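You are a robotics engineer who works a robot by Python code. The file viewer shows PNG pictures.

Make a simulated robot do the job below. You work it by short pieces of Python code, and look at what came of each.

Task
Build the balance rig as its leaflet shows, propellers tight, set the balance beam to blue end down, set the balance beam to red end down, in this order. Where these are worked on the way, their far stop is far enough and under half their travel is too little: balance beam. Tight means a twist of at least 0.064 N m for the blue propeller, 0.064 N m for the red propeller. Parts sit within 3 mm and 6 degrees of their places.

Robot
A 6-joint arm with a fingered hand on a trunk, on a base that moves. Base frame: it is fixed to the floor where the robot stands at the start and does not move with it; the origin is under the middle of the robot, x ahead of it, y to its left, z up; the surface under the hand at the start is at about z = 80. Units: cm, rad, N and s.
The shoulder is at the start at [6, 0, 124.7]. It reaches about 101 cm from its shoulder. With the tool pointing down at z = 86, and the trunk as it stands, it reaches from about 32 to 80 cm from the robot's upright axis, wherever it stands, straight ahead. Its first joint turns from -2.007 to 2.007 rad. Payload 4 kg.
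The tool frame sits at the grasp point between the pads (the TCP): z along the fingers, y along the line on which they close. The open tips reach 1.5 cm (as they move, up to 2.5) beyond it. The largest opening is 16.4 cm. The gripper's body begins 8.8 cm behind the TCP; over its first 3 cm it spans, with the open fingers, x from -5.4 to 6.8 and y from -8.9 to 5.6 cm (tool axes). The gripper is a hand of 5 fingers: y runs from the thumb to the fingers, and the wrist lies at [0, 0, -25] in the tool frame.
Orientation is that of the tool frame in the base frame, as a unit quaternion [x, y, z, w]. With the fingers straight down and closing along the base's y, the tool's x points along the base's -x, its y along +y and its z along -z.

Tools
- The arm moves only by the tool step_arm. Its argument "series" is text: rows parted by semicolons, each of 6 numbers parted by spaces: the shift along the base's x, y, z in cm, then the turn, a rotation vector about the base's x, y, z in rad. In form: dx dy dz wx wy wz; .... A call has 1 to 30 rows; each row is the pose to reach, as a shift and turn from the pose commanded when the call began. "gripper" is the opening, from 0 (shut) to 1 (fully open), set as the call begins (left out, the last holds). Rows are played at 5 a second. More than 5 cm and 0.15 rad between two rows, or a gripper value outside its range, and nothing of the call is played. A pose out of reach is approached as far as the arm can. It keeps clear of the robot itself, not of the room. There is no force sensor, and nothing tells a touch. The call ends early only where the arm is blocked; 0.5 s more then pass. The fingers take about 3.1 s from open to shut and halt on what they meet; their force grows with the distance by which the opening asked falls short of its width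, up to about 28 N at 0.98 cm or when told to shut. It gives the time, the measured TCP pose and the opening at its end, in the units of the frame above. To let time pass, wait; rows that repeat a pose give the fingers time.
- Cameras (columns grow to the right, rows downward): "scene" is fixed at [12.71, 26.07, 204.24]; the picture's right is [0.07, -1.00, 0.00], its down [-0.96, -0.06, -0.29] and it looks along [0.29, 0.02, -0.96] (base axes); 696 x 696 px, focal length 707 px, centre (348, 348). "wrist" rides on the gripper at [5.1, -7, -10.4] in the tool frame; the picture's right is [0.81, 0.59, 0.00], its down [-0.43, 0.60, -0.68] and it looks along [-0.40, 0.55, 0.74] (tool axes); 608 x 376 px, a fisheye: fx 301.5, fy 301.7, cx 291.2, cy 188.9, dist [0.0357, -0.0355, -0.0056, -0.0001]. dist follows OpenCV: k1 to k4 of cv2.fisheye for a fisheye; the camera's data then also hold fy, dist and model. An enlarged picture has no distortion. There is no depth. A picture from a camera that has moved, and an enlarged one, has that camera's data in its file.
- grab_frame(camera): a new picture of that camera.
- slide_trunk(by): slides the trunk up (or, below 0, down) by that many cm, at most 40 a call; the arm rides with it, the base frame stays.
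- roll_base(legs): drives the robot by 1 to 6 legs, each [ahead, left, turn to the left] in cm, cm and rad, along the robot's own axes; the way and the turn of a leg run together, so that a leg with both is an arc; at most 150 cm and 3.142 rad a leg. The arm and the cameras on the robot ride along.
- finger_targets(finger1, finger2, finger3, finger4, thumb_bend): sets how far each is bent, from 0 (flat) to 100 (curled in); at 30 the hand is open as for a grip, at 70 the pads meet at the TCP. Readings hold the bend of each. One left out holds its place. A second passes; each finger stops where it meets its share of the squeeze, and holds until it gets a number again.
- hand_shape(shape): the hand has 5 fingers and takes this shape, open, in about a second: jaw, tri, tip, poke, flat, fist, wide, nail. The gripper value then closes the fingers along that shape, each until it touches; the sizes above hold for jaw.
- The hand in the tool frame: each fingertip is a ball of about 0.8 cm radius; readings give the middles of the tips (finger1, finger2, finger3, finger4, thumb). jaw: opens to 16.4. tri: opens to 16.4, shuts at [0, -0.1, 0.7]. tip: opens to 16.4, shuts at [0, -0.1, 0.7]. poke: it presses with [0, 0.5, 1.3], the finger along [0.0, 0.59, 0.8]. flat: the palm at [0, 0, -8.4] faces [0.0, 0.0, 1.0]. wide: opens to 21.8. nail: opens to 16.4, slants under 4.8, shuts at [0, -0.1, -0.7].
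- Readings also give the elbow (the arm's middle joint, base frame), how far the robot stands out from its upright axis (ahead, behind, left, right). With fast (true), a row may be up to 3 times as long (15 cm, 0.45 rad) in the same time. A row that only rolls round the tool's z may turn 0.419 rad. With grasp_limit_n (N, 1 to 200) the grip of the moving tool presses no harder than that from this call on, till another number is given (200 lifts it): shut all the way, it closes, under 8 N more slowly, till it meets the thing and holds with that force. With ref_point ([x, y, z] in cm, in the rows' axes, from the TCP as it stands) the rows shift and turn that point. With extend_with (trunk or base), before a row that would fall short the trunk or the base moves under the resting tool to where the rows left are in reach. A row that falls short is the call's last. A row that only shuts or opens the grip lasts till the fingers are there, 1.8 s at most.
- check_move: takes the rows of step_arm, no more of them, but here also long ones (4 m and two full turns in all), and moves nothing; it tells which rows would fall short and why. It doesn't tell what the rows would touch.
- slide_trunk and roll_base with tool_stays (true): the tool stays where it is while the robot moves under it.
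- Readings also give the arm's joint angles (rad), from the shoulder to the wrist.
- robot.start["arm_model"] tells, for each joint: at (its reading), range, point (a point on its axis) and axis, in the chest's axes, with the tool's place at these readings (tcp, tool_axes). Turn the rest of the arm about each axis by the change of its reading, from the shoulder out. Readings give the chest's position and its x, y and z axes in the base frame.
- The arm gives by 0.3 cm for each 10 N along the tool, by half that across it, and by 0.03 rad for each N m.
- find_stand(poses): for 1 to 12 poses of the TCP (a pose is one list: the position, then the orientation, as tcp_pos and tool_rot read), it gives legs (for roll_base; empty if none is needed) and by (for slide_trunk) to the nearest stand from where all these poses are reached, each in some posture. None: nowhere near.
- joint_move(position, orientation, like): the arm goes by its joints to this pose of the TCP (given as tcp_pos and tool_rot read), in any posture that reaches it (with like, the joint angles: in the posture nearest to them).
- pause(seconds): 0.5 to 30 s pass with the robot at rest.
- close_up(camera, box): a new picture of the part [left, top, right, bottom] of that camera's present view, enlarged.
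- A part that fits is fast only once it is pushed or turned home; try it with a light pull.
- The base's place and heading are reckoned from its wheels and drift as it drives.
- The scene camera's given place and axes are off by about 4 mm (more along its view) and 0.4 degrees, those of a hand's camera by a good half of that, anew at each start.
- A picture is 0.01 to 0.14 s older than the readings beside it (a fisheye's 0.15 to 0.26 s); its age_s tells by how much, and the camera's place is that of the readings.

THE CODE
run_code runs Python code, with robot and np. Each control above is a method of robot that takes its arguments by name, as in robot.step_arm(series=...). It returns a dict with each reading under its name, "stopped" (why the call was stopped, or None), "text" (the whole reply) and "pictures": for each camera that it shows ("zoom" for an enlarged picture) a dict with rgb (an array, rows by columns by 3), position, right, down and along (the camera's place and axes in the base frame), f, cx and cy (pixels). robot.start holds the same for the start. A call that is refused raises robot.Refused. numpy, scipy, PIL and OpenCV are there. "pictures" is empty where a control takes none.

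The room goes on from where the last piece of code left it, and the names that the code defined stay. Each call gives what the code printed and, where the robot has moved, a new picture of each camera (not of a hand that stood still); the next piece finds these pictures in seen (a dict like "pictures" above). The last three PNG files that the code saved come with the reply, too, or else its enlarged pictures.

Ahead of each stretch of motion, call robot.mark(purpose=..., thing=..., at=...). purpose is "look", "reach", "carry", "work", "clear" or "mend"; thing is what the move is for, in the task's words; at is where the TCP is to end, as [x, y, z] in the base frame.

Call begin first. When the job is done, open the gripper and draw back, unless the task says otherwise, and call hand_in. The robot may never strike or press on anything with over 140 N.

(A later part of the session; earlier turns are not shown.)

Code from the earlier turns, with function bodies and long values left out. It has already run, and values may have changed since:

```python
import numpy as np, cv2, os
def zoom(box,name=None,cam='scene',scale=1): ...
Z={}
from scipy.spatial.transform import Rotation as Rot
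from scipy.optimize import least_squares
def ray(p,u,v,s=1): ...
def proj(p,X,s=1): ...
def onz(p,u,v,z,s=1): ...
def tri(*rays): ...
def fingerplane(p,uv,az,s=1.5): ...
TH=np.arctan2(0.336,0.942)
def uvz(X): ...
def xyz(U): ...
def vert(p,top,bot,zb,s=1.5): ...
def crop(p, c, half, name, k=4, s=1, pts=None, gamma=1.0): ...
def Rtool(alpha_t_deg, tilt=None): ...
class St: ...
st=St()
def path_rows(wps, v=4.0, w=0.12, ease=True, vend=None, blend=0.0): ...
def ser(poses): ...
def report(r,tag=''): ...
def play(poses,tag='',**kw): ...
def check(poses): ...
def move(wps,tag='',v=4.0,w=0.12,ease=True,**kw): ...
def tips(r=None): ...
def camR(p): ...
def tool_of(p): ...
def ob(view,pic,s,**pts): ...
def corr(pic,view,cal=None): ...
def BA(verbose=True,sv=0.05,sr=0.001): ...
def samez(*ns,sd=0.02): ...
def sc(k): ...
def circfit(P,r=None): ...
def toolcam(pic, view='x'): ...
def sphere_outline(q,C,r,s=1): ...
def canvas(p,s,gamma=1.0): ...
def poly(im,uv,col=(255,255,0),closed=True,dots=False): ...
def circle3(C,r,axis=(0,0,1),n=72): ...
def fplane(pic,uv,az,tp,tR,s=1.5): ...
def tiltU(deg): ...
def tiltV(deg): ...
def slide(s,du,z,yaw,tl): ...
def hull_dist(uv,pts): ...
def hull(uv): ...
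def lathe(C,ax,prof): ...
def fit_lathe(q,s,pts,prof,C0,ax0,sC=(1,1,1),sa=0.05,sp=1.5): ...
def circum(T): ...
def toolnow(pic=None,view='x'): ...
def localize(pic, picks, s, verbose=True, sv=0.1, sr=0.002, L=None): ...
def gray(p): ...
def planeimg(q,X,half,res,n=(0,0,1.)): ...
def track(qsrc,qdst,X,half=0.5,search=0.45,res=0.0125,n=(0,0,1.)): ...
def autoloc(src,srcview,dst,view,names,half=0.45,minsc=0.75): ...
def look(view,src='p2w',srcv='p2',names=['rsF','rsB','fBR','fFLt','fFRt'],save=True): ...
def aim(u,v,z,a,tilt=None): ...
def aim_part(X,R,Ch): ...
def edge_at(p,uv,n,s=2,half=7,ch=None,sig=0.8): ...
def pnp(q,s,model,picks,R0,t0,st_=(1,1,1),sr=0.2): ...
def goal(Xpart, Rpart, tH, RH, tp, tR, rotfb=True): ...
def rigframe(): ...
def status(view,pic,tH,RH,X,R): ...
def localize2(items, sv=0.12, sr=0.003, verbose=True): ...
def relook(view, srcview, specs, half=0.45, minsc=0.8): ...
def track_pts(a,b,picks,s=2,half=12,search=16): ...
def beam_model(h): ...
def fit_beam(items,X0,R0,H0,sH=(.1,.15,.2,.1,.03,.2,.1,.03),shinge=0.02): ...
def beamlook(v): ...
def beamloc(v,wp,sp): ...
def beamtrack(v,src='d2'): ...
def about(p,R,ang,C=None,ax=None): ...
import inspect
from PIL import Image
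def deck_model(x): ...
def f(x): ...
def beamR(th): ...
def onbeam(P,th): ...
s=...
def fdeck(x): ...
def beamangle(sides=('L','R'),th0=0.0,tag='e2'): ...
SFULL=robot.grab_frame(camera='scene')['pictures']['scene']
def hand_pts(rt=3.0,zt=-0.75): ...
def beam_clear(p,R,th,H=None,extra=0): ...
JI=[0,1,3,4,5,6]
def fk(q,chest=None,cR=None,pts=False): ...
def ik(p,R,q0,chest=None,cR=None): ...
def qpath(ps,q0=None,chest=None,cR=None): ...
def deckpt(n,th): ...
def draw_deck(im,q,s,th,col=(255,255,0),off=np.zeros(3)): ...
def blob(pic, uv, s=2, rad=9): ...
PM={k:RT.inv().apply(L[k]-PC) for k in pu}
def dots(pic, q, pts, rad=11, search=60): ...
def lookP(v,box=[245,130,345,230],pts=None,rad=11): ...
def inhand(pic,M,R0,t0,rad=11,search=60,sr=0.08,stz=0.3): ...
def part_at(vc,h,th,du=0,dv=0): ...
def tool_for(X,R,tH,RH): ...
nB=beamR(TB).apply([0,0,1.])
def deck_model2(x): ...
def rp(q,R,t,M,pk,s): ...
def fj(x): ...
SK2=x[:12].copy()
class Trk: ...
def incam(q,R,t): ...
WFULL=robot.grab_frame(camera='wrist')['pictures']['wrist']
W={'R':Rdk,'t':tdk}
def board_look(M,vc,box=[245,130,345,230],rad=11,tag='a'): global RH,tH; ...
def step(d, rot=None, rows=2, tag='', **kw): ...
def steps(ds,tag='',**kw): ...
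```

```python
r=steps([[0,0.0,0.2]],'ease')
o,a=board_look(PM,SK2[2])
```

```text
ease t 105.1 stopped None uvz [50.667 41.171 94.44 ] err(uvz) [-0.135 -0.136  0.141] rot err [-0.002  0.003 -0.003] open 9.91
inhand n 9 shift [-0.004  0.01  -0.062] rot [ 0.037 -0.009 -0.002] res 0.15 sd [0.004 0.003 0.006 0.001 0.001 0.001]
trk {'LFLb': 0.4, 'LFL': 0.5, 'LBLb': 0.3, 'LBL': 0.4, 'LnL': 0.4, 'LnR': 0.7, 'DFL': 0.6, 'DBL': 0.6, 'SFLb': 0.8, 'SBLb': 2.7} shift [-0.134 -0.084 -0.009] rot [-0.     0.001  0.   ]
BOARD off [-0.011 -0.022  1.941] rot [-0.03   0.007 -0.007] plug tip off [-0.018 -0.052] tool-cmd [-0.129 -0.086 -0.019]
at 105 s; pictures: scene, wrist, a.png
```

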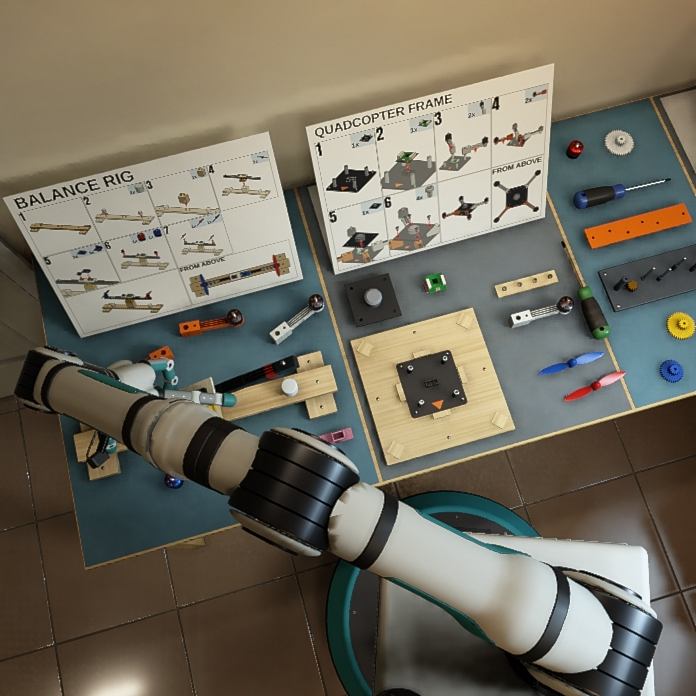

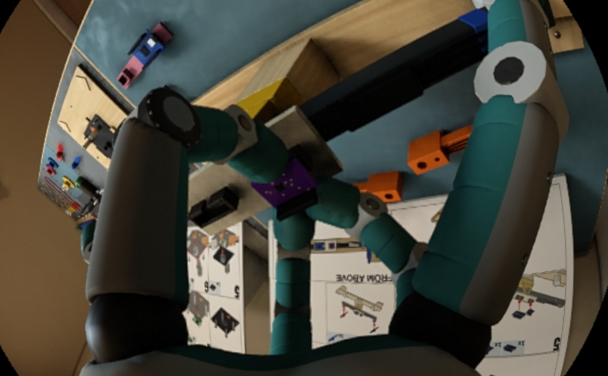

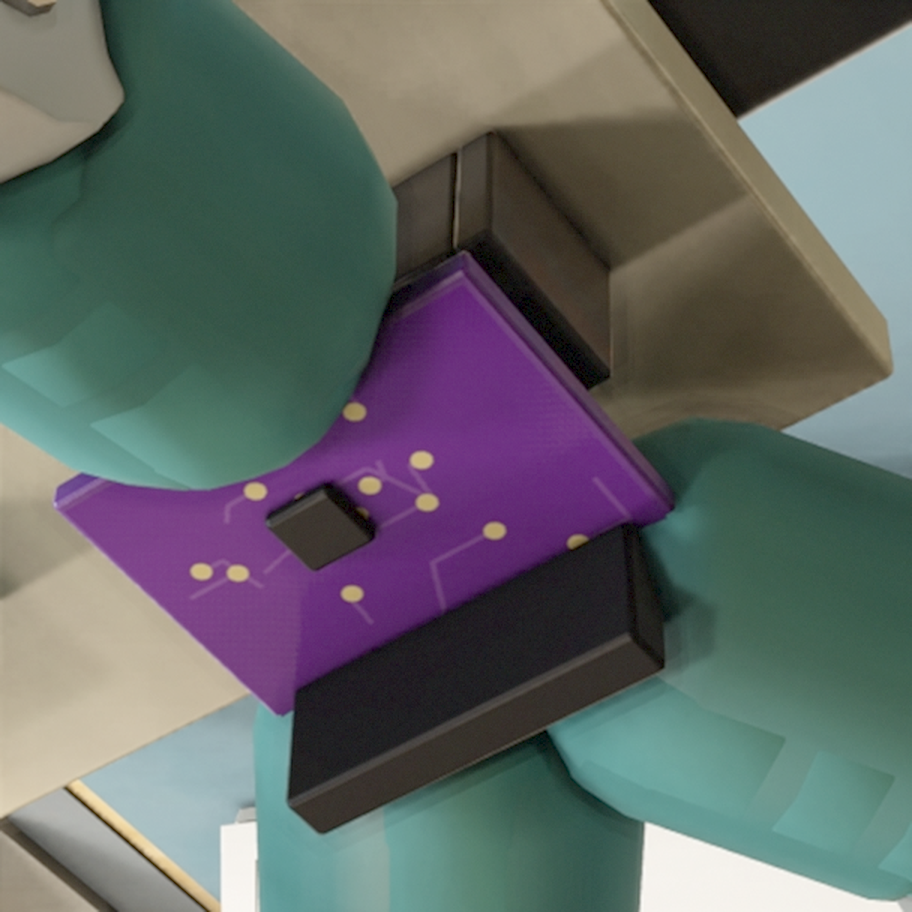

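```python
robot.mark(purpose='carry',thing='purple board',at=(st.p-nB*1.0).round(1).tolist())
r=steps([[0.01,0.07,0],[0.01,0.08,-0.2],[0.01,0.08,-0.45]],'engage')
o,a=board_look(PM,SK2[2])
```

```text
engage t 106.1 stopped None uvz [50.821 41.307 94.24 ] err(uvz) [0.008 0.076 0.392] rot err [ 0.001 -0.002 -0.002] open 9.91
inhand n 9 shift [0.01  0.004 0.049] rot [ 0.023 -0.018  0.   ] res 0.12 sd [0.004 0.003 0.006 0.001 0.001 0.001]
trk {'LFLb': 0.6, 'LFL': 0.4, 'LBLb': 0.6, 'LBL': 0.2, 'LnL': 0.4, 'LnR': 1.1, 'DFL': 0.3, 'DBL': 0.3, 'SFLb': 0.6, 'SBLb': 0.3} shift [ 0.053 -0.023  0.032] rot [-0.004  0.003  0.001]
BOARD off [0.149 0.126 1.93 ] rot [-0.003 -0.013 -0.006] plug tip off [0.161 0.124] tool-cmd [ 0.013 -0.019  0.372]
at 106 s; pictures: scene, wrist, a.png
```

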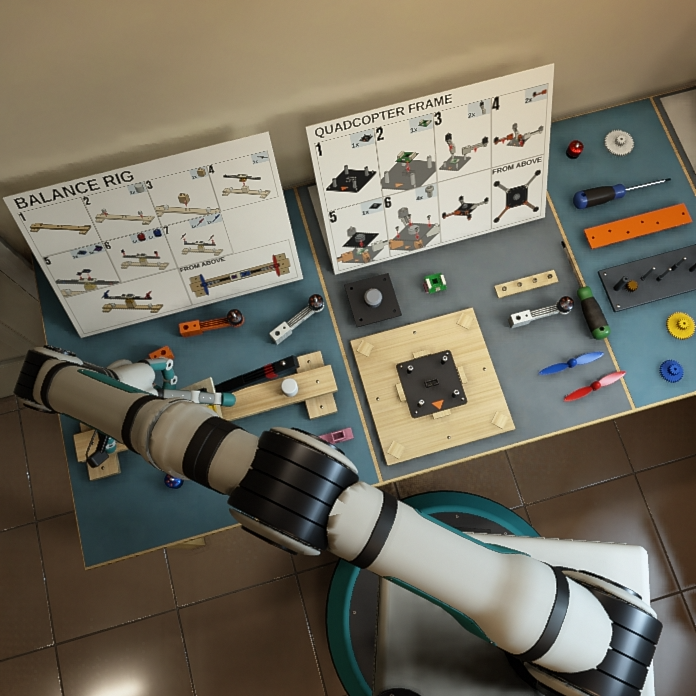

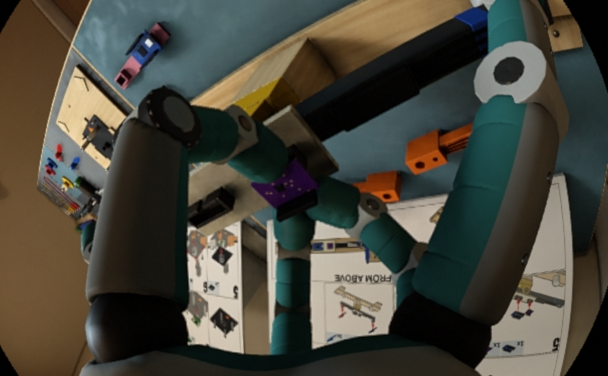

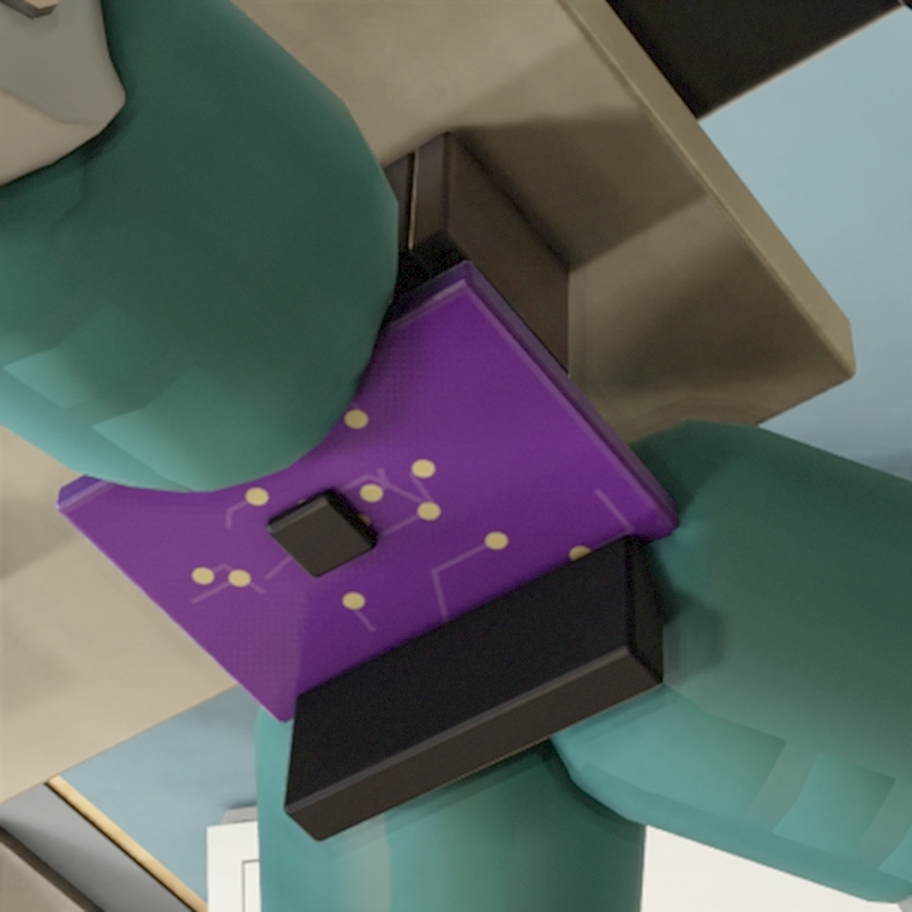

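```python
rows=[]; qprev=None
for tag,p,R,r_ in st.log:
    if 'joint angles' not in r_: continue
    qr=np.array(r_['joint angles']); qc,e=ik(p,R,qr)
    qa,e=ik(np.array(r_['tcp_pos']),Rot.from_quat(r_['tool_rot']),qr,r_['chest position'],Rot.from_matrix(np.array(r_['chest axes']).T))
    dq=qc-qprev if qprev is not None else 0*qc; qprev=qc
    rows.append((tag,dq[JI],(qr-qc)[JI]))
    print('%-12s'%tag[:12],'dq',' '.join('%6.0f'%(1000*a) for a in dq[JI]),' | err',' '.join('%4.0f'%(1000*a) for a in (qr-qc)[JI]),' | pose-q',' '.join('%3.0f'%(1000*a) for a in (qa-qr)[JI]),'| chest',r_['chest position'])
```

```text
6      0  | err   -3  -13   12   -8   -4   11  | pose-q  -0   2   0  -0   0   0 | chest [0.21, 0.33, 124.69]
open         dq     -0     -0      0     -0     -0      0  | err   -3  -15   12   -8   -1   11  | pose-q  -1   3  -3   4   3  -3 | chest [0.22, 0.31, 124.71]
to stop1     dq   -621    398   -780      0    382     80  | err   -1  -19   26   -8   -9    9  | pose-q   2   1  -1   4   1  -5 | chest [-0.02, 0.42, 124.6]
close        dq     -0      0     -0     -0      0      0  | err   -1  -19   26   -8  -11    9  | pose-q   3   1  -1   4   3  -5 | chest [-0.02, 0.43, 124.59]
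spread       dq      0      0      0      0      0      0  | err   -1  -19   26   -8  -11    9  | pose-q   2   1  -1   4   3  -5 | chest [-0.02, 0.43, 124.6]
hover pegL   dq    237    -51    -93     -0    144   -237  | err    1  -22   34   -4  -17    3  | pose-q   1  11 -19   2  11  -2 | chest [0.1, 0.42, 124.67]
over peg     dq     -2     72    -65      0     -7      2  | err    0  -20   27   -6  -12    7  | pose-q   0   5  -5   1   2  -2 | chest [0.1, 0.42, 124.67]
engage       dq      0     14     -6      0     -8     -0  | err   -2  -24   24   -8   -6    8  | pose-q   2   6 -14   4  11  -3 | chest [0.05, 0.28, 124.59]
slide in     dq      2     -7      9     -0     -2     -2  | err   -1  -25   31   -4  -12    5  | pose-q   3   6 -12   3   9  -4 | chest [0.05, 0.45, 124.62]
slide in     dq     -1      1      6      0     -7      1  | err   -1  -22   27   -6  -12    8  | pose-q   1   8 -15   1  10  -3 | chest [0.12, 0.45, 124.63]
press        dq      0     36    -33      0     -3     -1  | err   -1  -31   27   -6   -4    8  | pose-q   1   2  -1   1  -2  -3 | chest [0.03, 0.26, 124.64]
pull         dq      0    -30     25     -0      5     -0  | err   -1  -20   31   -6  -15    6  | pose-q   2   8 -15   2   8  -2 | chest [0.02, 0.46, 124.55]
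pull         dq      0     -6      5     -0      1     -0  | err   -1  -22   36   -6  -19    6  | pose-q   1   1  -0   2  -2  -1 | chest [0.24, 0.59, 124.71]
open         dq     -0      6     -5      0     -1      0  | err   -3  -29   41   -6  -18    9  | pose-q   1   8  -9   0   1  -1 | chest [0.08, 0.4, 124.7]
hover post   dq    -88   -627   1030      1   -404   1032  | err    1  -15    8  -11    2    7  | pose-q   4   1  -1   3   2  -6 | chest [0.06, 0.42, 124.62]
down post    dq     -1    158    -51      0   -107     -1  | err   -1   -9   10  -12   -3   13  | pose-q   3  -1  -2   3   2  -7 | chest [0.06, 0.44, 124.62]
close        dq     -0     -0     -0      0      0      0  | err   -1  -15   10   -7    4    8  | pose-q   2  -1  -0  -1   0  -1 | chest [0.02, 0.37, 124.63]
to pegs      dq    235    -82    -81     -1    163   -220  | err    2   -9    5    2    5   -0  | pose-q   1   6  -7   1   4  -4 | chest [-0.06, 0.47, 124.67]
over pegs    dq     12    133   -228      7    102    -20  | err    3  -11   13   -6   -9    9  | pose-q   6   2  -2   1   3  -9 | chest [-0.04, 0.5, 124.67]
engage       dq     -2     14     -8      6     -3     -4  | err    1  -13   12   -2   -1   -2  | pose-q   4   1  -5   1   2  -5 | chest [-0.07, 0.45, 124.68]
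slide in     dq      2      7     -3      0     -3     -1  | err   -2  -15   16   -2   -9   -1  | pose-q   7   5  -7   4   4 -10 | chest [-0.02, 0.51, 124.66]
press        dq      0     38    -16      0    -22     -1  | err   -0  -22   13   -2    3   -2  | pose-q   3   7  -8   4   2  -6 | chest [0.01, 0.18, 124.67]
pull         dq      0    -25     10     -0     14      0  | err    2  -12   19    2  -11   -6  | pose-q   1   1  -2   4   1  -6 | chest [0.23, 0.54, 124.5]
unload       dq     -0      6     -3      0     -4     -0  | err    2  -17   19    2   -7   -6  | pose-q   0   2  -0   3  -1  -5 | chest [0.21, 0.49, 124.53]
open         dq     -0     -0     -0      0      0      0  | err   -0  -17   17   -0   -5   -4  | pose-q   2   5  -3   3   1  -5 | chest [0.07, 0.3, 124.73]
hover beam   dq    953    -22    -70    -15     81  -1045  | err    1  -19   23    3   -7   -7  | pose-q  -2   5 -11  -1   6   4 | chest [0.28, 0.13, 124.61]
down beam    dq      0    107    -49     -0    -58     -1  | err    1  -25   30    1  -10   -4  | pose-q  -0   6  -8   1   5  -0 | chest [0.27, 0.12, 124.61]
sink         dq      0      4     -2     -0     -2      0  | err    1  -22   27    1  -10   -2  | pose-q  -3   4 -11   1   9   0 | chest [0.27, 0.12, 124.61]
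close        dq      0     -0      0      0      0      0  | err    1  -22   22   -1   -1   -0  | pose-q  -2   5  -8   0   3   2 | chest [0.21, 0.13, 124.63]
carry beam   dq   -952   -273    162      2    111  -2085  | err    4  -16   13    6   -4   -8  | pose-q   1   8  -8  -0  -0   0 | chest [0.11, 0.34, 124.71]
over post    dq    -35    -10     70   -121   -122    128  | err    2  -18   17    7   -4   -9  | pose-q  -1   6  -8   1   2  -2 | chest [0.1, 0.36, 124.71]
engage       dq      1     14     -6     -1     -7      0  | err    2  -15   10    6   -0  -11  | pose-q   1   9  -9   3   3  -4 | chest [0.11, 0.35, 124.71]
slide        dq     -0     17     -3     -2    -14      3  | err    1  -16   13    6   -2   -8  | pose-q   1   4  -5   3   2  -5 | chest [0.11, 0.35, 124.7]
press        dq     -0     24     -5     -3    -19      4  | err   -1  -24    6    2   13   -2  | pose-q   2   5  -6   1   1  -1 | chest [0.05, 0.12, 124.76]
pull         dq      0    -28      6      3     22     -4  | err   -1  -14   17   -4  -12    4  | pose-q   3   6  -7   1   4  -5 | chest [0.16, 0.41, 124.59]
unload       dq     -0      8     -2     -1     -6      1  | err   -1  -19   21   -4  -10    1  | pose-q   4   5  -5  -0   0  -6 | chest [0.11, 0.42, 124.67]
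rock         dq    -20     25    -47    -56     69     54  | err   -2  -20   22   -6  -10    5  | pose-q   3   7 -11   3   6  -4 | chest [0.12, 0.41, 124.65]
tilt blue    dq   -100    207   -330   -200    434    148  | err    5  -21   23    9  -11    4  | pose-q   1   2  -6   2   4  -3 | chest [0.17, 0.31, 124.64]
release      dq    -15    -26    -67     19    106     95  | err   -0  -22   27   -1  -10   -1  | pose-q  -0   5  -7   1   2  -2 | chest [0.1, 0.4, 124.77]
hover purple dq    403   -255   1017    362  -1071   2479  | err   -7   -1    1    5   -2    3  | pose-q   1   4  -6  -2   4   3 | chest [0.13, 0.27, 124.61]
down purple  dq      7     92    -40      1    -53     -8  | err    2   -9   10    6   -1   -8  | pose-q   0  -3  -1  -4   5   4 | chest [0.15, 0.27, 124.61]
centre       dq     -7      8     -7      0     -1      7  | err   -1  -12   12    7   -3   -5  | pose-q  -3   2  -6  -3   5   6 | chest [0.13, 0.25, 124.61]
close        dq      0     -0     -0      0      0     -0  | err   -1  -12    8   -8    5    9  | pose-q  -3   3  -4   9   1  -7 | chest [0.14, 0.27, 124.61]
spread       dq     -0     -0      0      0     -0      0  | err   -1  -10    8    6   -0   -5  | pose-q  -2   0   1 -15  -0  16 | chest [0.14, 0.28, 124.61]
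hover small  dq   -376    271  -1112   -237   1158    471  | err   -1  -19   24    5   -8    1  | pose-q   2   7 -10  -1   5  -2 | chest [0.15, 0.43, 124.63]
over socket  dq      4     -1     11     -0    -13     -5  | err    1  -18   22    3   -5    5  | pose-q  -1  10 -16  -0   9  -4 | chest [0.15, 0.42, 124.63]
engage       dq      3      0      9     -2    -10     -0  | err   -1  -20   22    3   -2    4  | pose-q   2   7 -11   0   6  -3 | chest [0.1, 0.41, 124.64]
slide in     dq     -1      5     -6      0      2      1  | err   -0  -21   21    2   -2    3  | pose-q   2   8 -11   0   6  -4 | chest [0.04, 0.37, 124.68]
ease         dq     -1     -2     -2      1      4     -0  | err    0  -16   18    2   -2    4  | pose-q  -0   9 -15   1   7  -3 | chest [0.05, 0.36, 124.67]
ease         dq     -1     -2     -2      0      4     -0  | err    1  -19   26    1   -7    4  | pose-q   1   6  -9   1   5  -4 | chest [0.07, 0.4, 124.67]
engage       dq      1      6      0     -1     -7      1  | err    0  -17   15    2    1    1  | pose-q   1   3  -4  -1  -3   0 | chest [0.08, 0.4, 124.69]
at 106 s; pictures: none, as the robot has not moved
```

```python
r=steps([[-0.12,-0.03,0.03],[-0.24,-0.06,0.05],[-0.34,-0.09,0.05]],'draw u')
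o,a=board_look(PM,SK2[2])
```

```text
draw u t 106.8 stopped None uvz [50.572 41.205 94.2  ] err(uvz) [0.099 0.044 0.275] rot err [-0.003  0.    -0.003] open 9.91
inhand n 9 shift [-0.013  0.008 -0.008] rot [ 0.017  0.009 -0.001] res 0.12 sd [0.004 0.003 0.006 0.001 0.001 0.001]
trk {'LFLb': 0.6, 'LFL': 0.3, 'LBLb': 0.4, 'LBL': 0.5, 'LnL': 0.6, 'LnR': 0.4, 'DFL': 0.5, 'DBL': 0.6, 'SFLb': 0.7, 'SBLb': 2.0} shift [-0.049  0.006  0.067] rot [-0.001  0.001  0.   ]
BOARD off [-0.021  0.061  1.826] rot [ 0.011 -0.002 -0.008] plug tip off [-0.019  0.072] tool-cmd [ 0.194 -0.005  0.226]
at 107 s; pictures: scene, wrist, a.png
```

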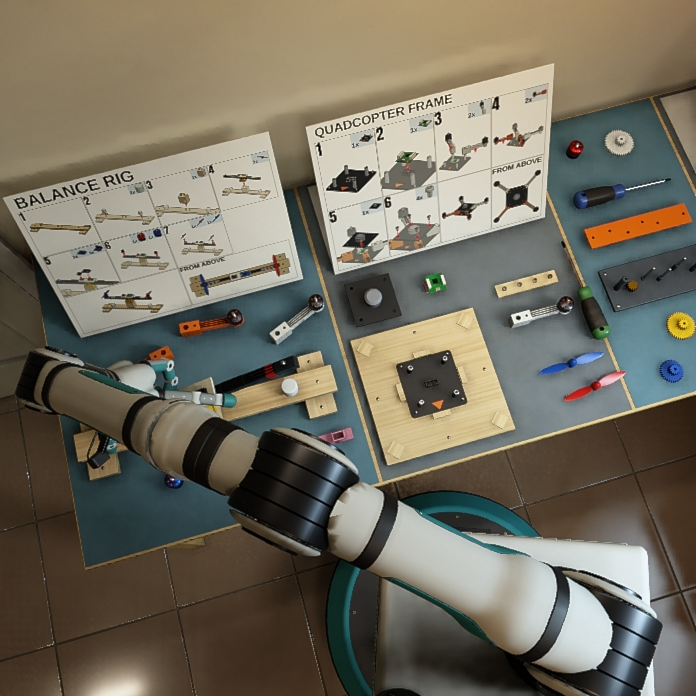

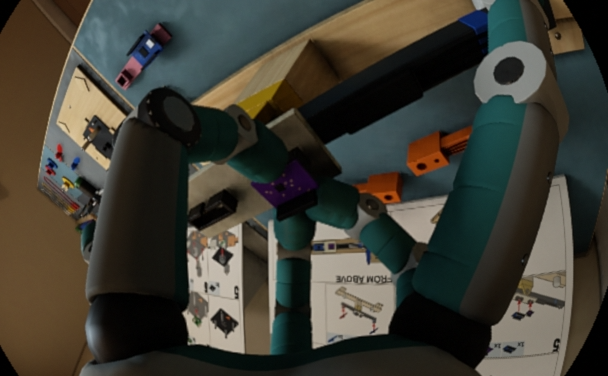

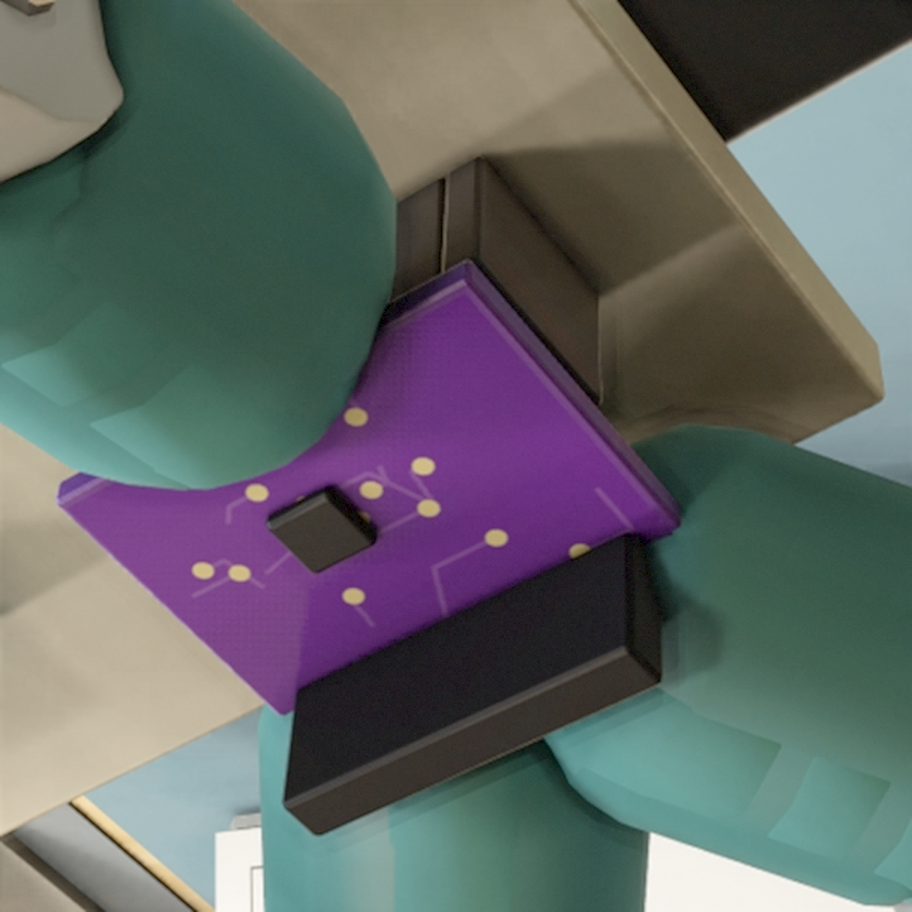

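```python
r=steps([[0.08,-0.05,-0.2],[0.14,-0.06,-0.5],[0.15,-0.06,-0.8]],'push')
o,a=board_look(PM,SK2[2]); tips()
```

```text
push t 107.6 stopped None uvz [50.685 40.984 93.78 ] err(uvz) [0.058 0.149 0.587] rot err [ 0.    -0.    -0.004] open 9.97
inhand n 3 shift [0.103 0.205 0.239] rot [-0.043  0.028  0.022] res 0.01 sd [0.02  0.016 0.027 0.005 0.005 0.002]
trk {'LFLb': 0.8, 'LFL': 0.1, 'LBLb': 0.2, 'LBL': 0.2, 'LnL': 0.2, 'LnR': 1.1, 'DFL': 1.3, 'SFLb': 5.6} shift [-0.059 -0.025  0.082] rot [-0.001 -0.     0.003]
BOARD off [0.124 0.183 1.597] rot [-0.03   0.025  0.011] plug tip off [0.099 0.154] tool-cmd [ 0.086 -0.023  0.556]
tips [[11.22, -3.68, -1.12], [0.61, 1.06, -1.1], [-0.64, 1.16, -1.12], [-11.04, -3.61, -0.9], [-0.03, -1.22, -1.08]] r [11.808  1.223  1.325 11.615  1.22 ] bend [0.0, 74.0, 74.0, 4.0, 100.0] q [-1.194, 1.114, 0.0, 1.054, -0.236, 1.285, 0.953]
at 108 s; pictures: scene, wrist, a.png
```

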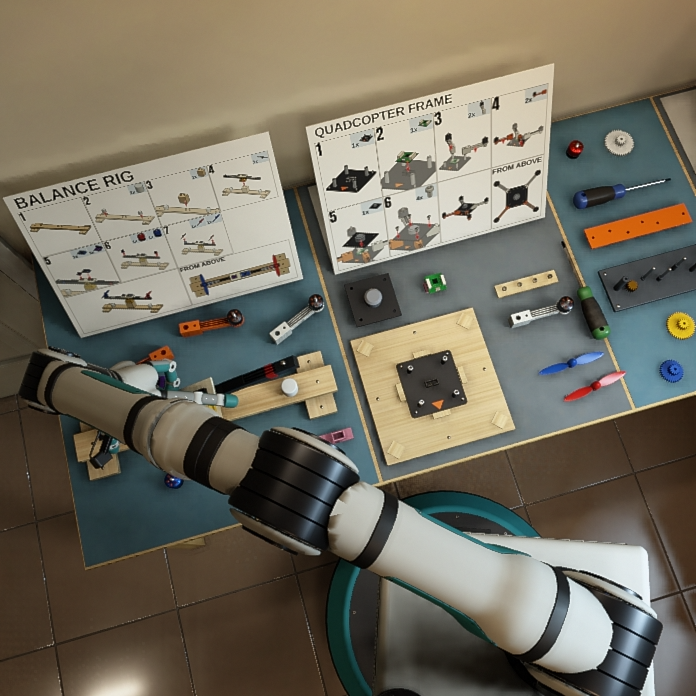

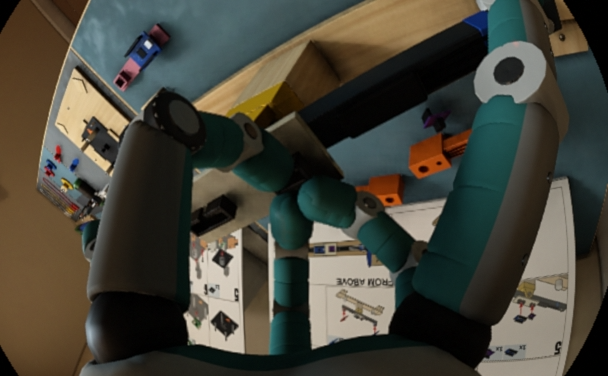

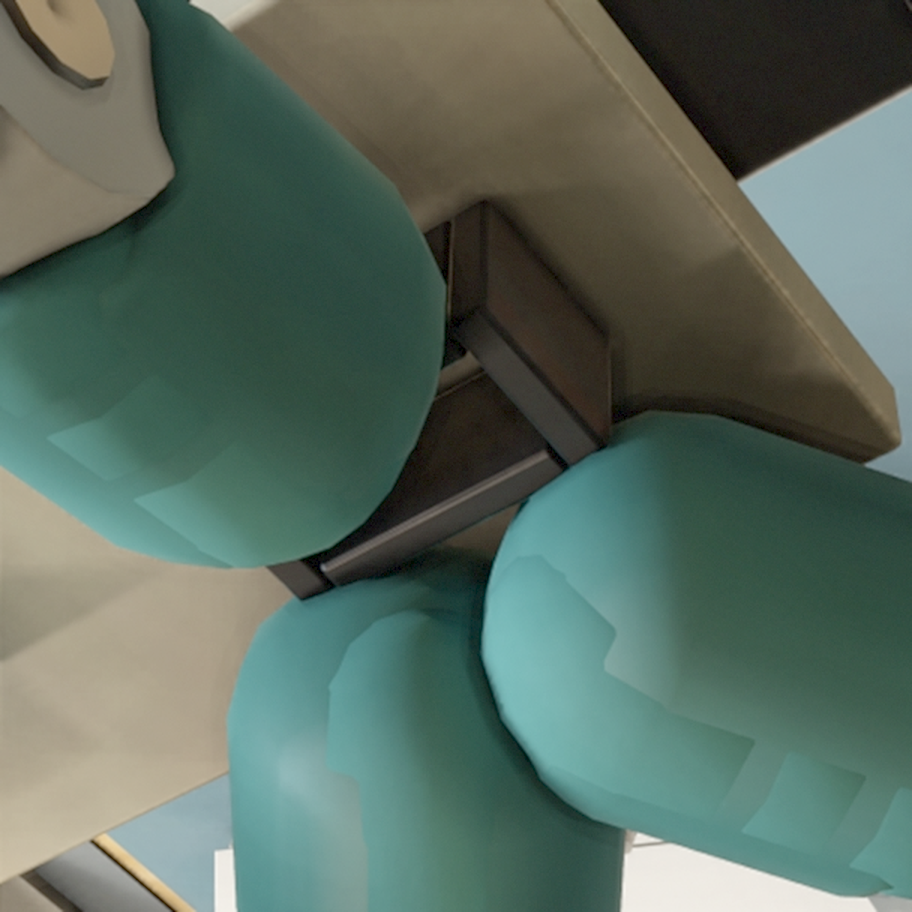

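```python
Z['m1']=zoom([403,88,463,148],cam='wrist'); Image.fromarray(canvas(Z['m1'],1.8,0.5)).save('a.png')
q=corr(Z['m1'],'none'); X=onz(q,304,304,80.7); print(uvz(X), proj(corr(SFULL,'S'),X))
Z['m1w']=zoom([350,40,530,220],cam='wrist'); Image.fromarray(canvas(Z['m1w'],1.8,0.5)).save('b.png')
```

```text
[59.329 44.96  80.7  ] [157.49  378.623]
at 108 s; pictures: a.png, b.png
```

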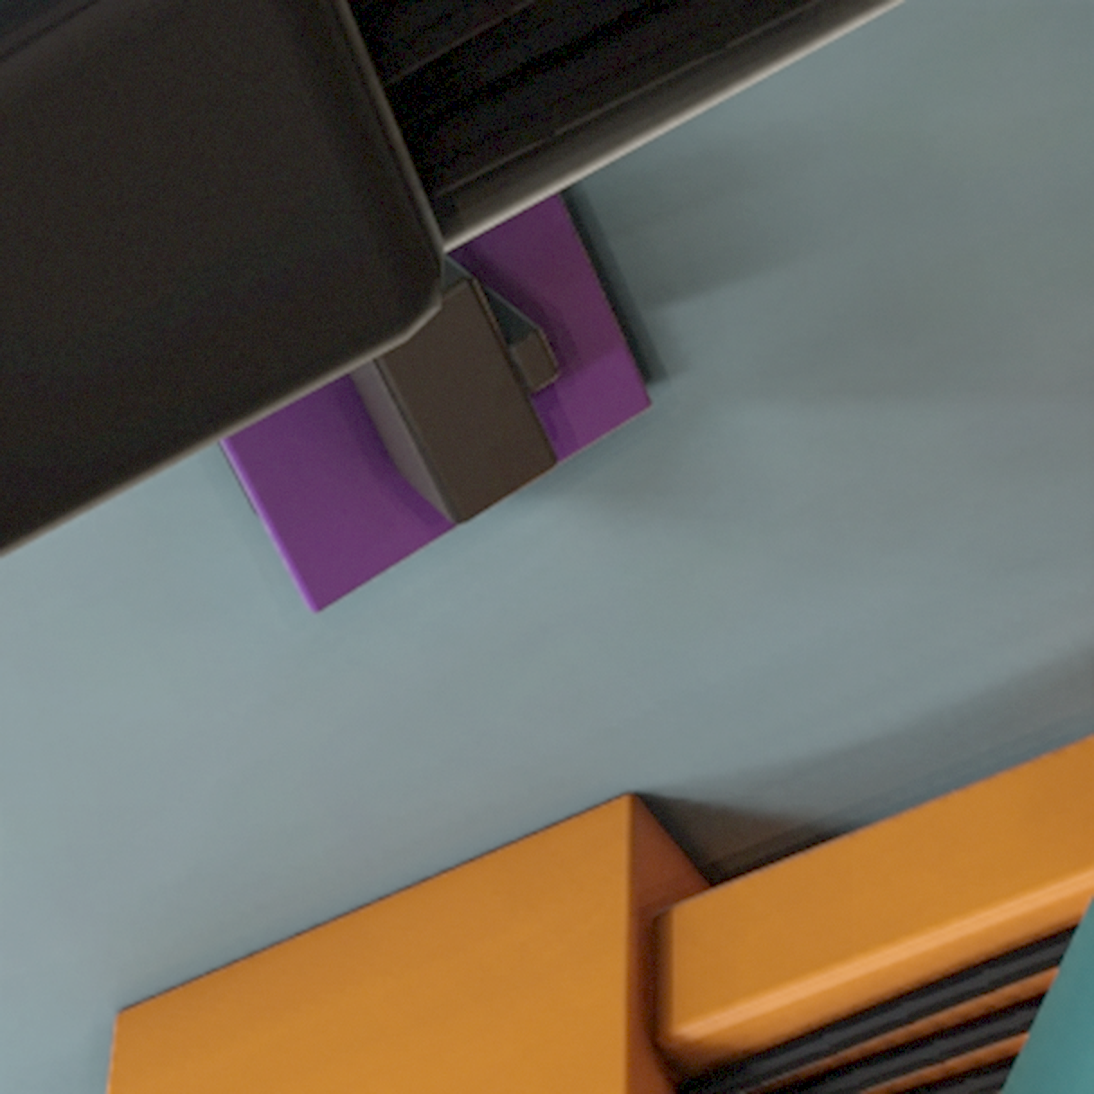

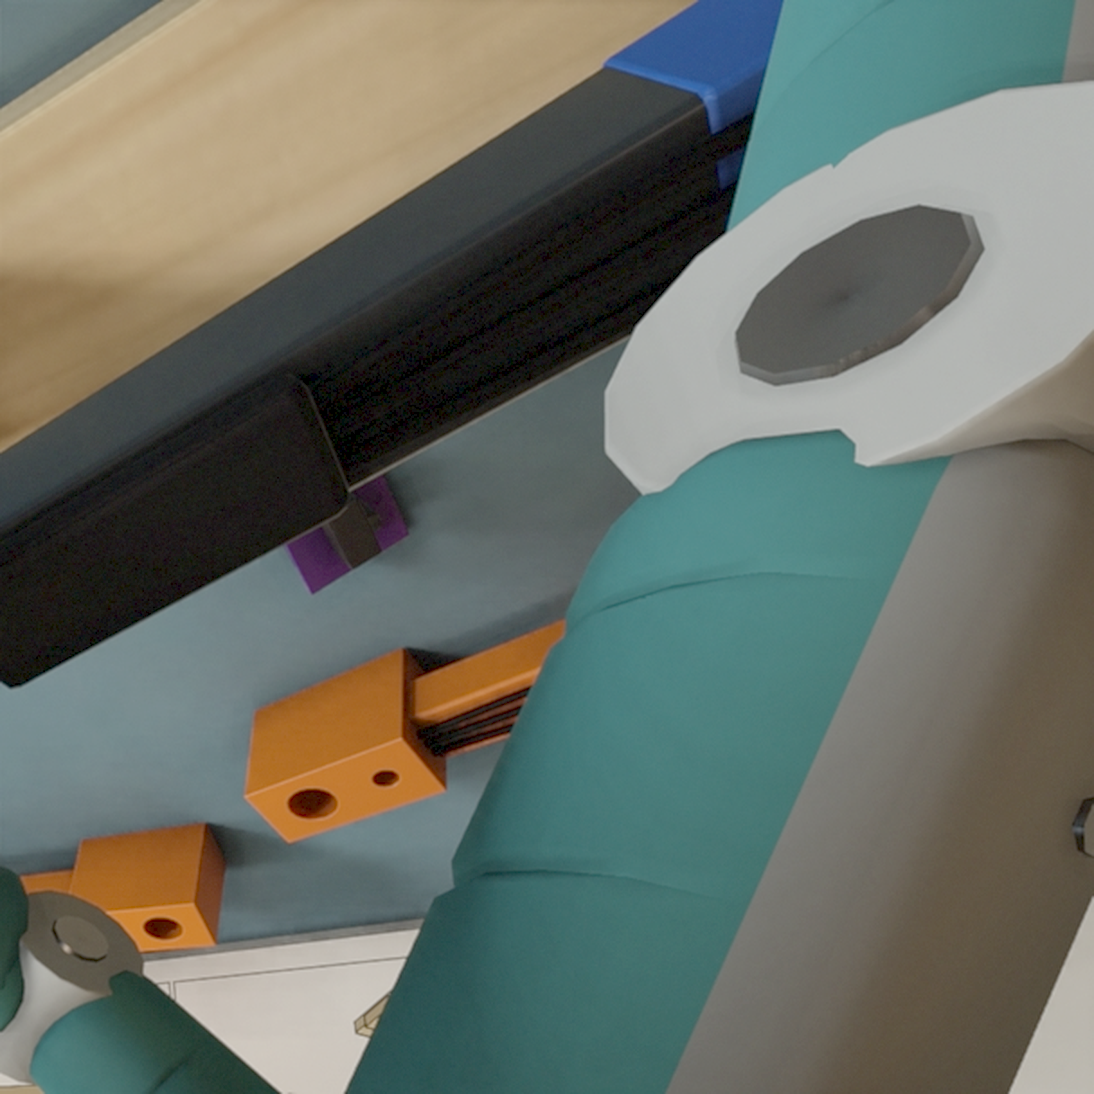

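```python
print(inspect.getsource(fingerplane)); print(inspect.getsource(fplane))
for k in('hand','h1','l3w','c3w','b1w','d7'):
    if k in Z: print(k,Z[k]['rgb'].shape,Z[k].get('model'))
Image.fromarray(canvas(Z['hand'],1.5,0.7)).save('a.png')
p0_=robot.start['pictures']['wrist']; Image.fromarray(canvas(p0_,2,0.7)).save('b.png')
Image.fromarray(canvas(s['pictures']['scene'],2,0.7)[640:900,200:600]).resize((1200,780)).save('c.png')
```

```text
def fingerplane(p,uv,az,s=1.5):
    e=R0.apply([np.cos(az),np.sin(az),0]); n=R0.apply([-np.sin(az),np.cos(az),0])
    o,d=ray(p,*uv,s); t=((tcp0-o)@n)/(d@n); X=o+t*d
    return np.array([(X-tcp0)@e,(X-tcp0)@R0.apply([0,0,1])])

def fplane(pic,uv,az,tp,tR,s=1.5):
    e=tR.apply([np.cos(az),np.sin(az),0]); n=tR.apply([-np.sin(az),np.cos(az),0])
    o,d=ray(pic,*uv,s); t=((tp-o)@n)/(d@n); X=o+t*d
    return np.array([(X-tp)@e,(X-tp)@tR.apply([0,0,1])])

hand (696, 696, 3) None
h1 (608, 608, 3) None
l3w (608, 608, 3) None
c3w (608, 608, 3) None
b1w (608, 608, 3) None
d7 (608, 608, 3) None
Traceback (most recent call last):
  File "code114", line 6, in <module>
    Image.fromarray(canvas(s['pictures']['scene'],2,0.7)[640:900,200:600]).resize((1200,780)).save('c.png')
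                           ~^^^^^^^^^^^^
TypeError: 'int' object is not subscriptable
at 108 s; pictures: a.png, b.png
```

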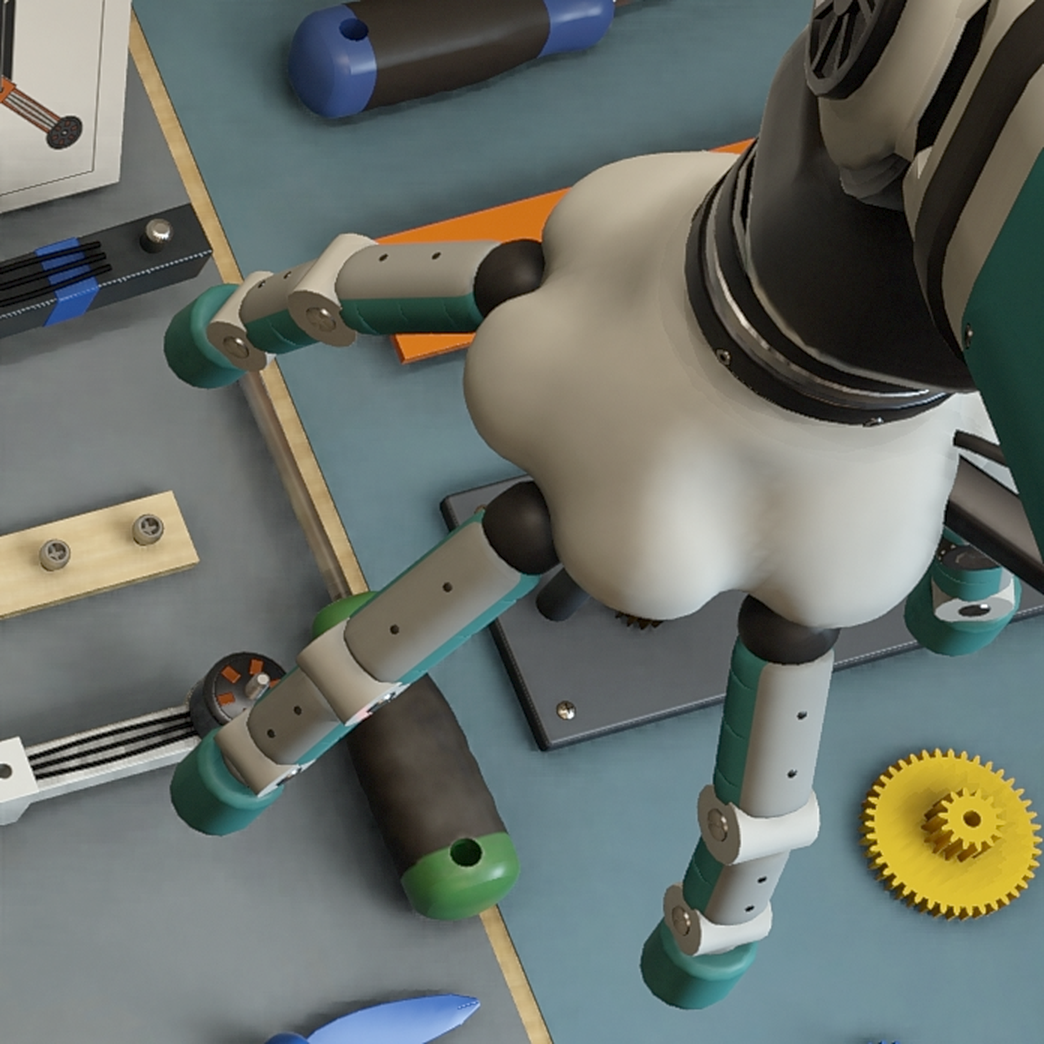

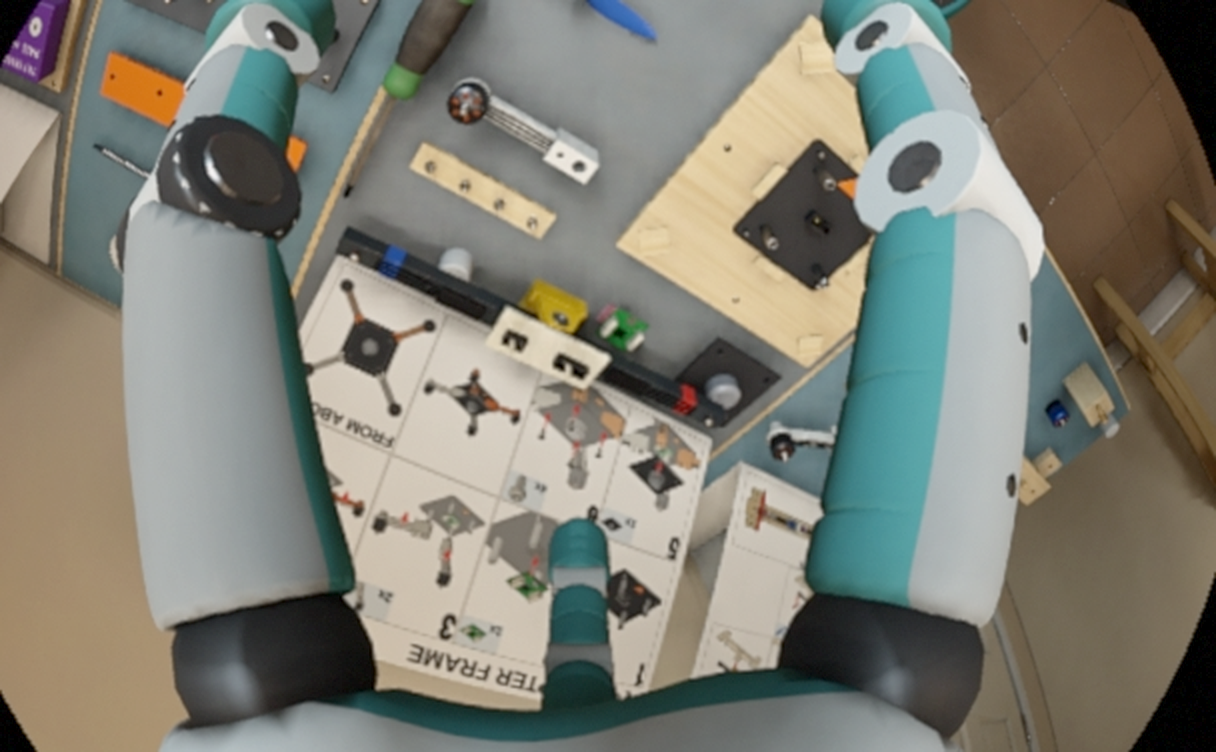

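```python
wq=toolcam(WFULL)
def fjoint(uv,az,off,s):
    e=np.array([np.cos(az),np.sin(az),0]); n=np.array([-np.sin(az),np.cos(az),0])
    o,d=ray(wq,*uv,s); sg=np.sign(o@n); t=(sg*off-o@n)/(d@n); X=o+t*d; return np.array([X@e,X[2]]).round(2)
for nm,s_,az,mid,dis in(('open th',2,270,(225,168),(281,35)),('open f1',2,-18,(914,166),(872,35)),('deck th',2,270,(421,279),(517,260)),('nail.26',1,270,(152,97),(217,91)),('nail shut',1,270,(177,109),(245,125)),('flat f1',2,-18,(996,145),None)):
    print(nm,fjoint(mid,np.radians(az),0.95,s_),dis and fjoint(dis,np.radians(az),0.8,s_))
```

```text
open th [ 7.65 -4.98] [ 8.78 -1.5 ]
open f1 [ 7.5  -4.73] [ 8.7  -1.36]
deck th [ 4.86 -3.88] [ 3.08 -0.93]
nail.26 [ 6.76 -4.31] [ 5.22 -1.21]
nail shut [ 6.07 -3.93] [ 3.72 -1.46]
flat f1 [ 8.28 -5.44] None
at 108 s; pictures: none, as the robot has not moved
```

```python
def pb_model(pw=0.3,pl=0.675,ph=0.85,kw=0.17,kd=0.25):
    M={}
    for b,sb in(('L',1),('R',-1)):
        M['A'+b]=(-0.98,sb*1.175,0); M['a'+b]=(-0.98,sb*1.175,-0.16); M['D'+b]=(0.98,sb*1.175,0); M['d'+b]=(0.98,sb*1.175,-0.16)
        M['B'+b]=(0.62,sb*0.99,0.75); M['C'+b]=(0.88,sb*0.99,0.75); M['b'+b]=(0.62,sb*0.99,0); M['c'+b]=(0.88,sb*0.99,0)
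        M['E'+b]=(pw,sb*pl,-0.16-ph); M['G'+b]=(-pw,sb*pl,-0.16-ph); M['e'+b]=(pw,sb*pl,-0.16); M['g'+b]=(-pw,sb*pl,-0.16)
        M['F'+b]=(-pw-kd,sb*kw,-0.16-ph); M['K'+b]=(-pw,sb*kw,-0.16-ph); M['f'+b]=(-pw-kd,sb*kw,-0.16)
    return {k:np.array(v,float) for k,v in M.items()}
PBE=[('AL','AR'),('DL','DR'),('AL','DL'),('AR','DR'),('aL','aR'),('dL','dR'),('aL','dL'),('aR','dR'),('BL','BR'),('CL','CR'),('BL','CL'),('BR','CR'),('BL','bL'),('BR','bR'),('CL','cL'),('CR','cR'),('EL','ER'),('GL','GR'),('EL','GL'),('ER','GR'),('EL','eL'),('ER','eR'),('GL','gL'),('GR','gR'),('FL','FR'),('FL','KL'),('FR','KR'),('FL','fL'),('FR','fR')]
def draw_pb(im,q,s,R,t,M,col=(255,255,0)):
    for a,b in PBE: poly(im,proj(q,R.apply(np.array([M[a],M[b]]))+t,s),col,closed=False)
ZT=80.04
def pb_pose(u,v,yaw,phi,M):
    # phi: turn about the board's long axis from upright (+ = header side up, front edge down); rests on the table
    R=Rot.from_rotvec([0,0,TH+yaw])*Rot.from_rotvec([0,-phi,0]); z=ZT-R.apply(np.array(list(M.values())))[:,2].min()
    return R,xyz([u,v,z])
pk={'dR':(317,611),'aR':(651,403),'ER':(458,523),'GR':(556,462),'GL':(472,280),'FR':(558,375),'FL':(537,327),'KR':(531,393),'KL':(510,347)}
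q=corr(Z['m1'],'none')
def g(x):
    M=pb_model(*x[4:]); R,t=pb_pose(*x[:4],M); return np.r_[rp(q,R,t,M,pk,1.8)/2,(x[3]-2.703)/0.03,(x[4:]-[.3,.675,.85,.17,.25])/0.05]
s_=least_squares(g,[58.3,45,np.pi/2,2.703,.3,.675,.85,.17,.25]); print(s_.x,np.degrees(s_.x[2:4]),np.abs(s_.fun).max())
PBM=pb_model(*s_.x[4:]); Rp,tpb=pb_pose(*s_.x[:4],PBM); print(uvz(tpb),uvz(Rp.as_matrix().T))
im=canvas(Z['m1'],1.8,0.5); draw_pb(im,q,1.8,Rp,tpb,PBM); Image.fromarray(im).save('a.png')
qw=corr(Z['m1w'],'none')
print('orange block',[uvz(onz(qw,*x,z,1.8)) for x,z in(((255,712),ZT),((405,649),ZT),((246,797),82.7),((402,740),82.7),((446,790),82.7),((290,842),82.7))])
print('orange shaft',[uvz(onz(qw,*x,z,1.8)) for x,z in(((414,682),81.5),((563,623),81.5))])
Z['s_or2']=crop(sc('s_or'),(348,348),348,'b.png',k=2) if False else None
im=canvas(Z['s_or'],1.5,0.7); qs=sc('s_or'); draw_pb(im,qs,1.5,Rp,tpb,PBM)
for u in range(54,70,2):
    for v in range(38,58,2): poly(im,proj(qs,xyz([u,v,81.5]),1.5),(255,0,0) if (u==60 or v==46) else (255,255,255),dots=True)
Image.fromarray(im).save('b.png')
```

```text
[57.817 44.582  1.615  2.687  0.287  0.645  0.772  0.166  0.172] [ 92.559 153.975] 1.793502112208472
[57.817 44.582 80.47 ] [[ 0.04  -0.898  0.439]
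 [-0.999 -0.045  0.   ]
 [ 0.02  -0.438 -0.899]]
orange block [array([62.56 , 41.348, 80.04 ]), array([61.845, 44.753, 80.04 ]), array([62.642, 41.33 , 82.7  ]), array([61.928, 44.698, 82.7  ]), array([63.593, 45.085, 82.7  ]), array([64.348, 41.714, 82.7  ])]
orange shaft [array([61.54 , 45.012, 81.5  ]), array([60.985, 47.672, 81.5  ])]
at 108 s; pictures: a.png, b.png
```

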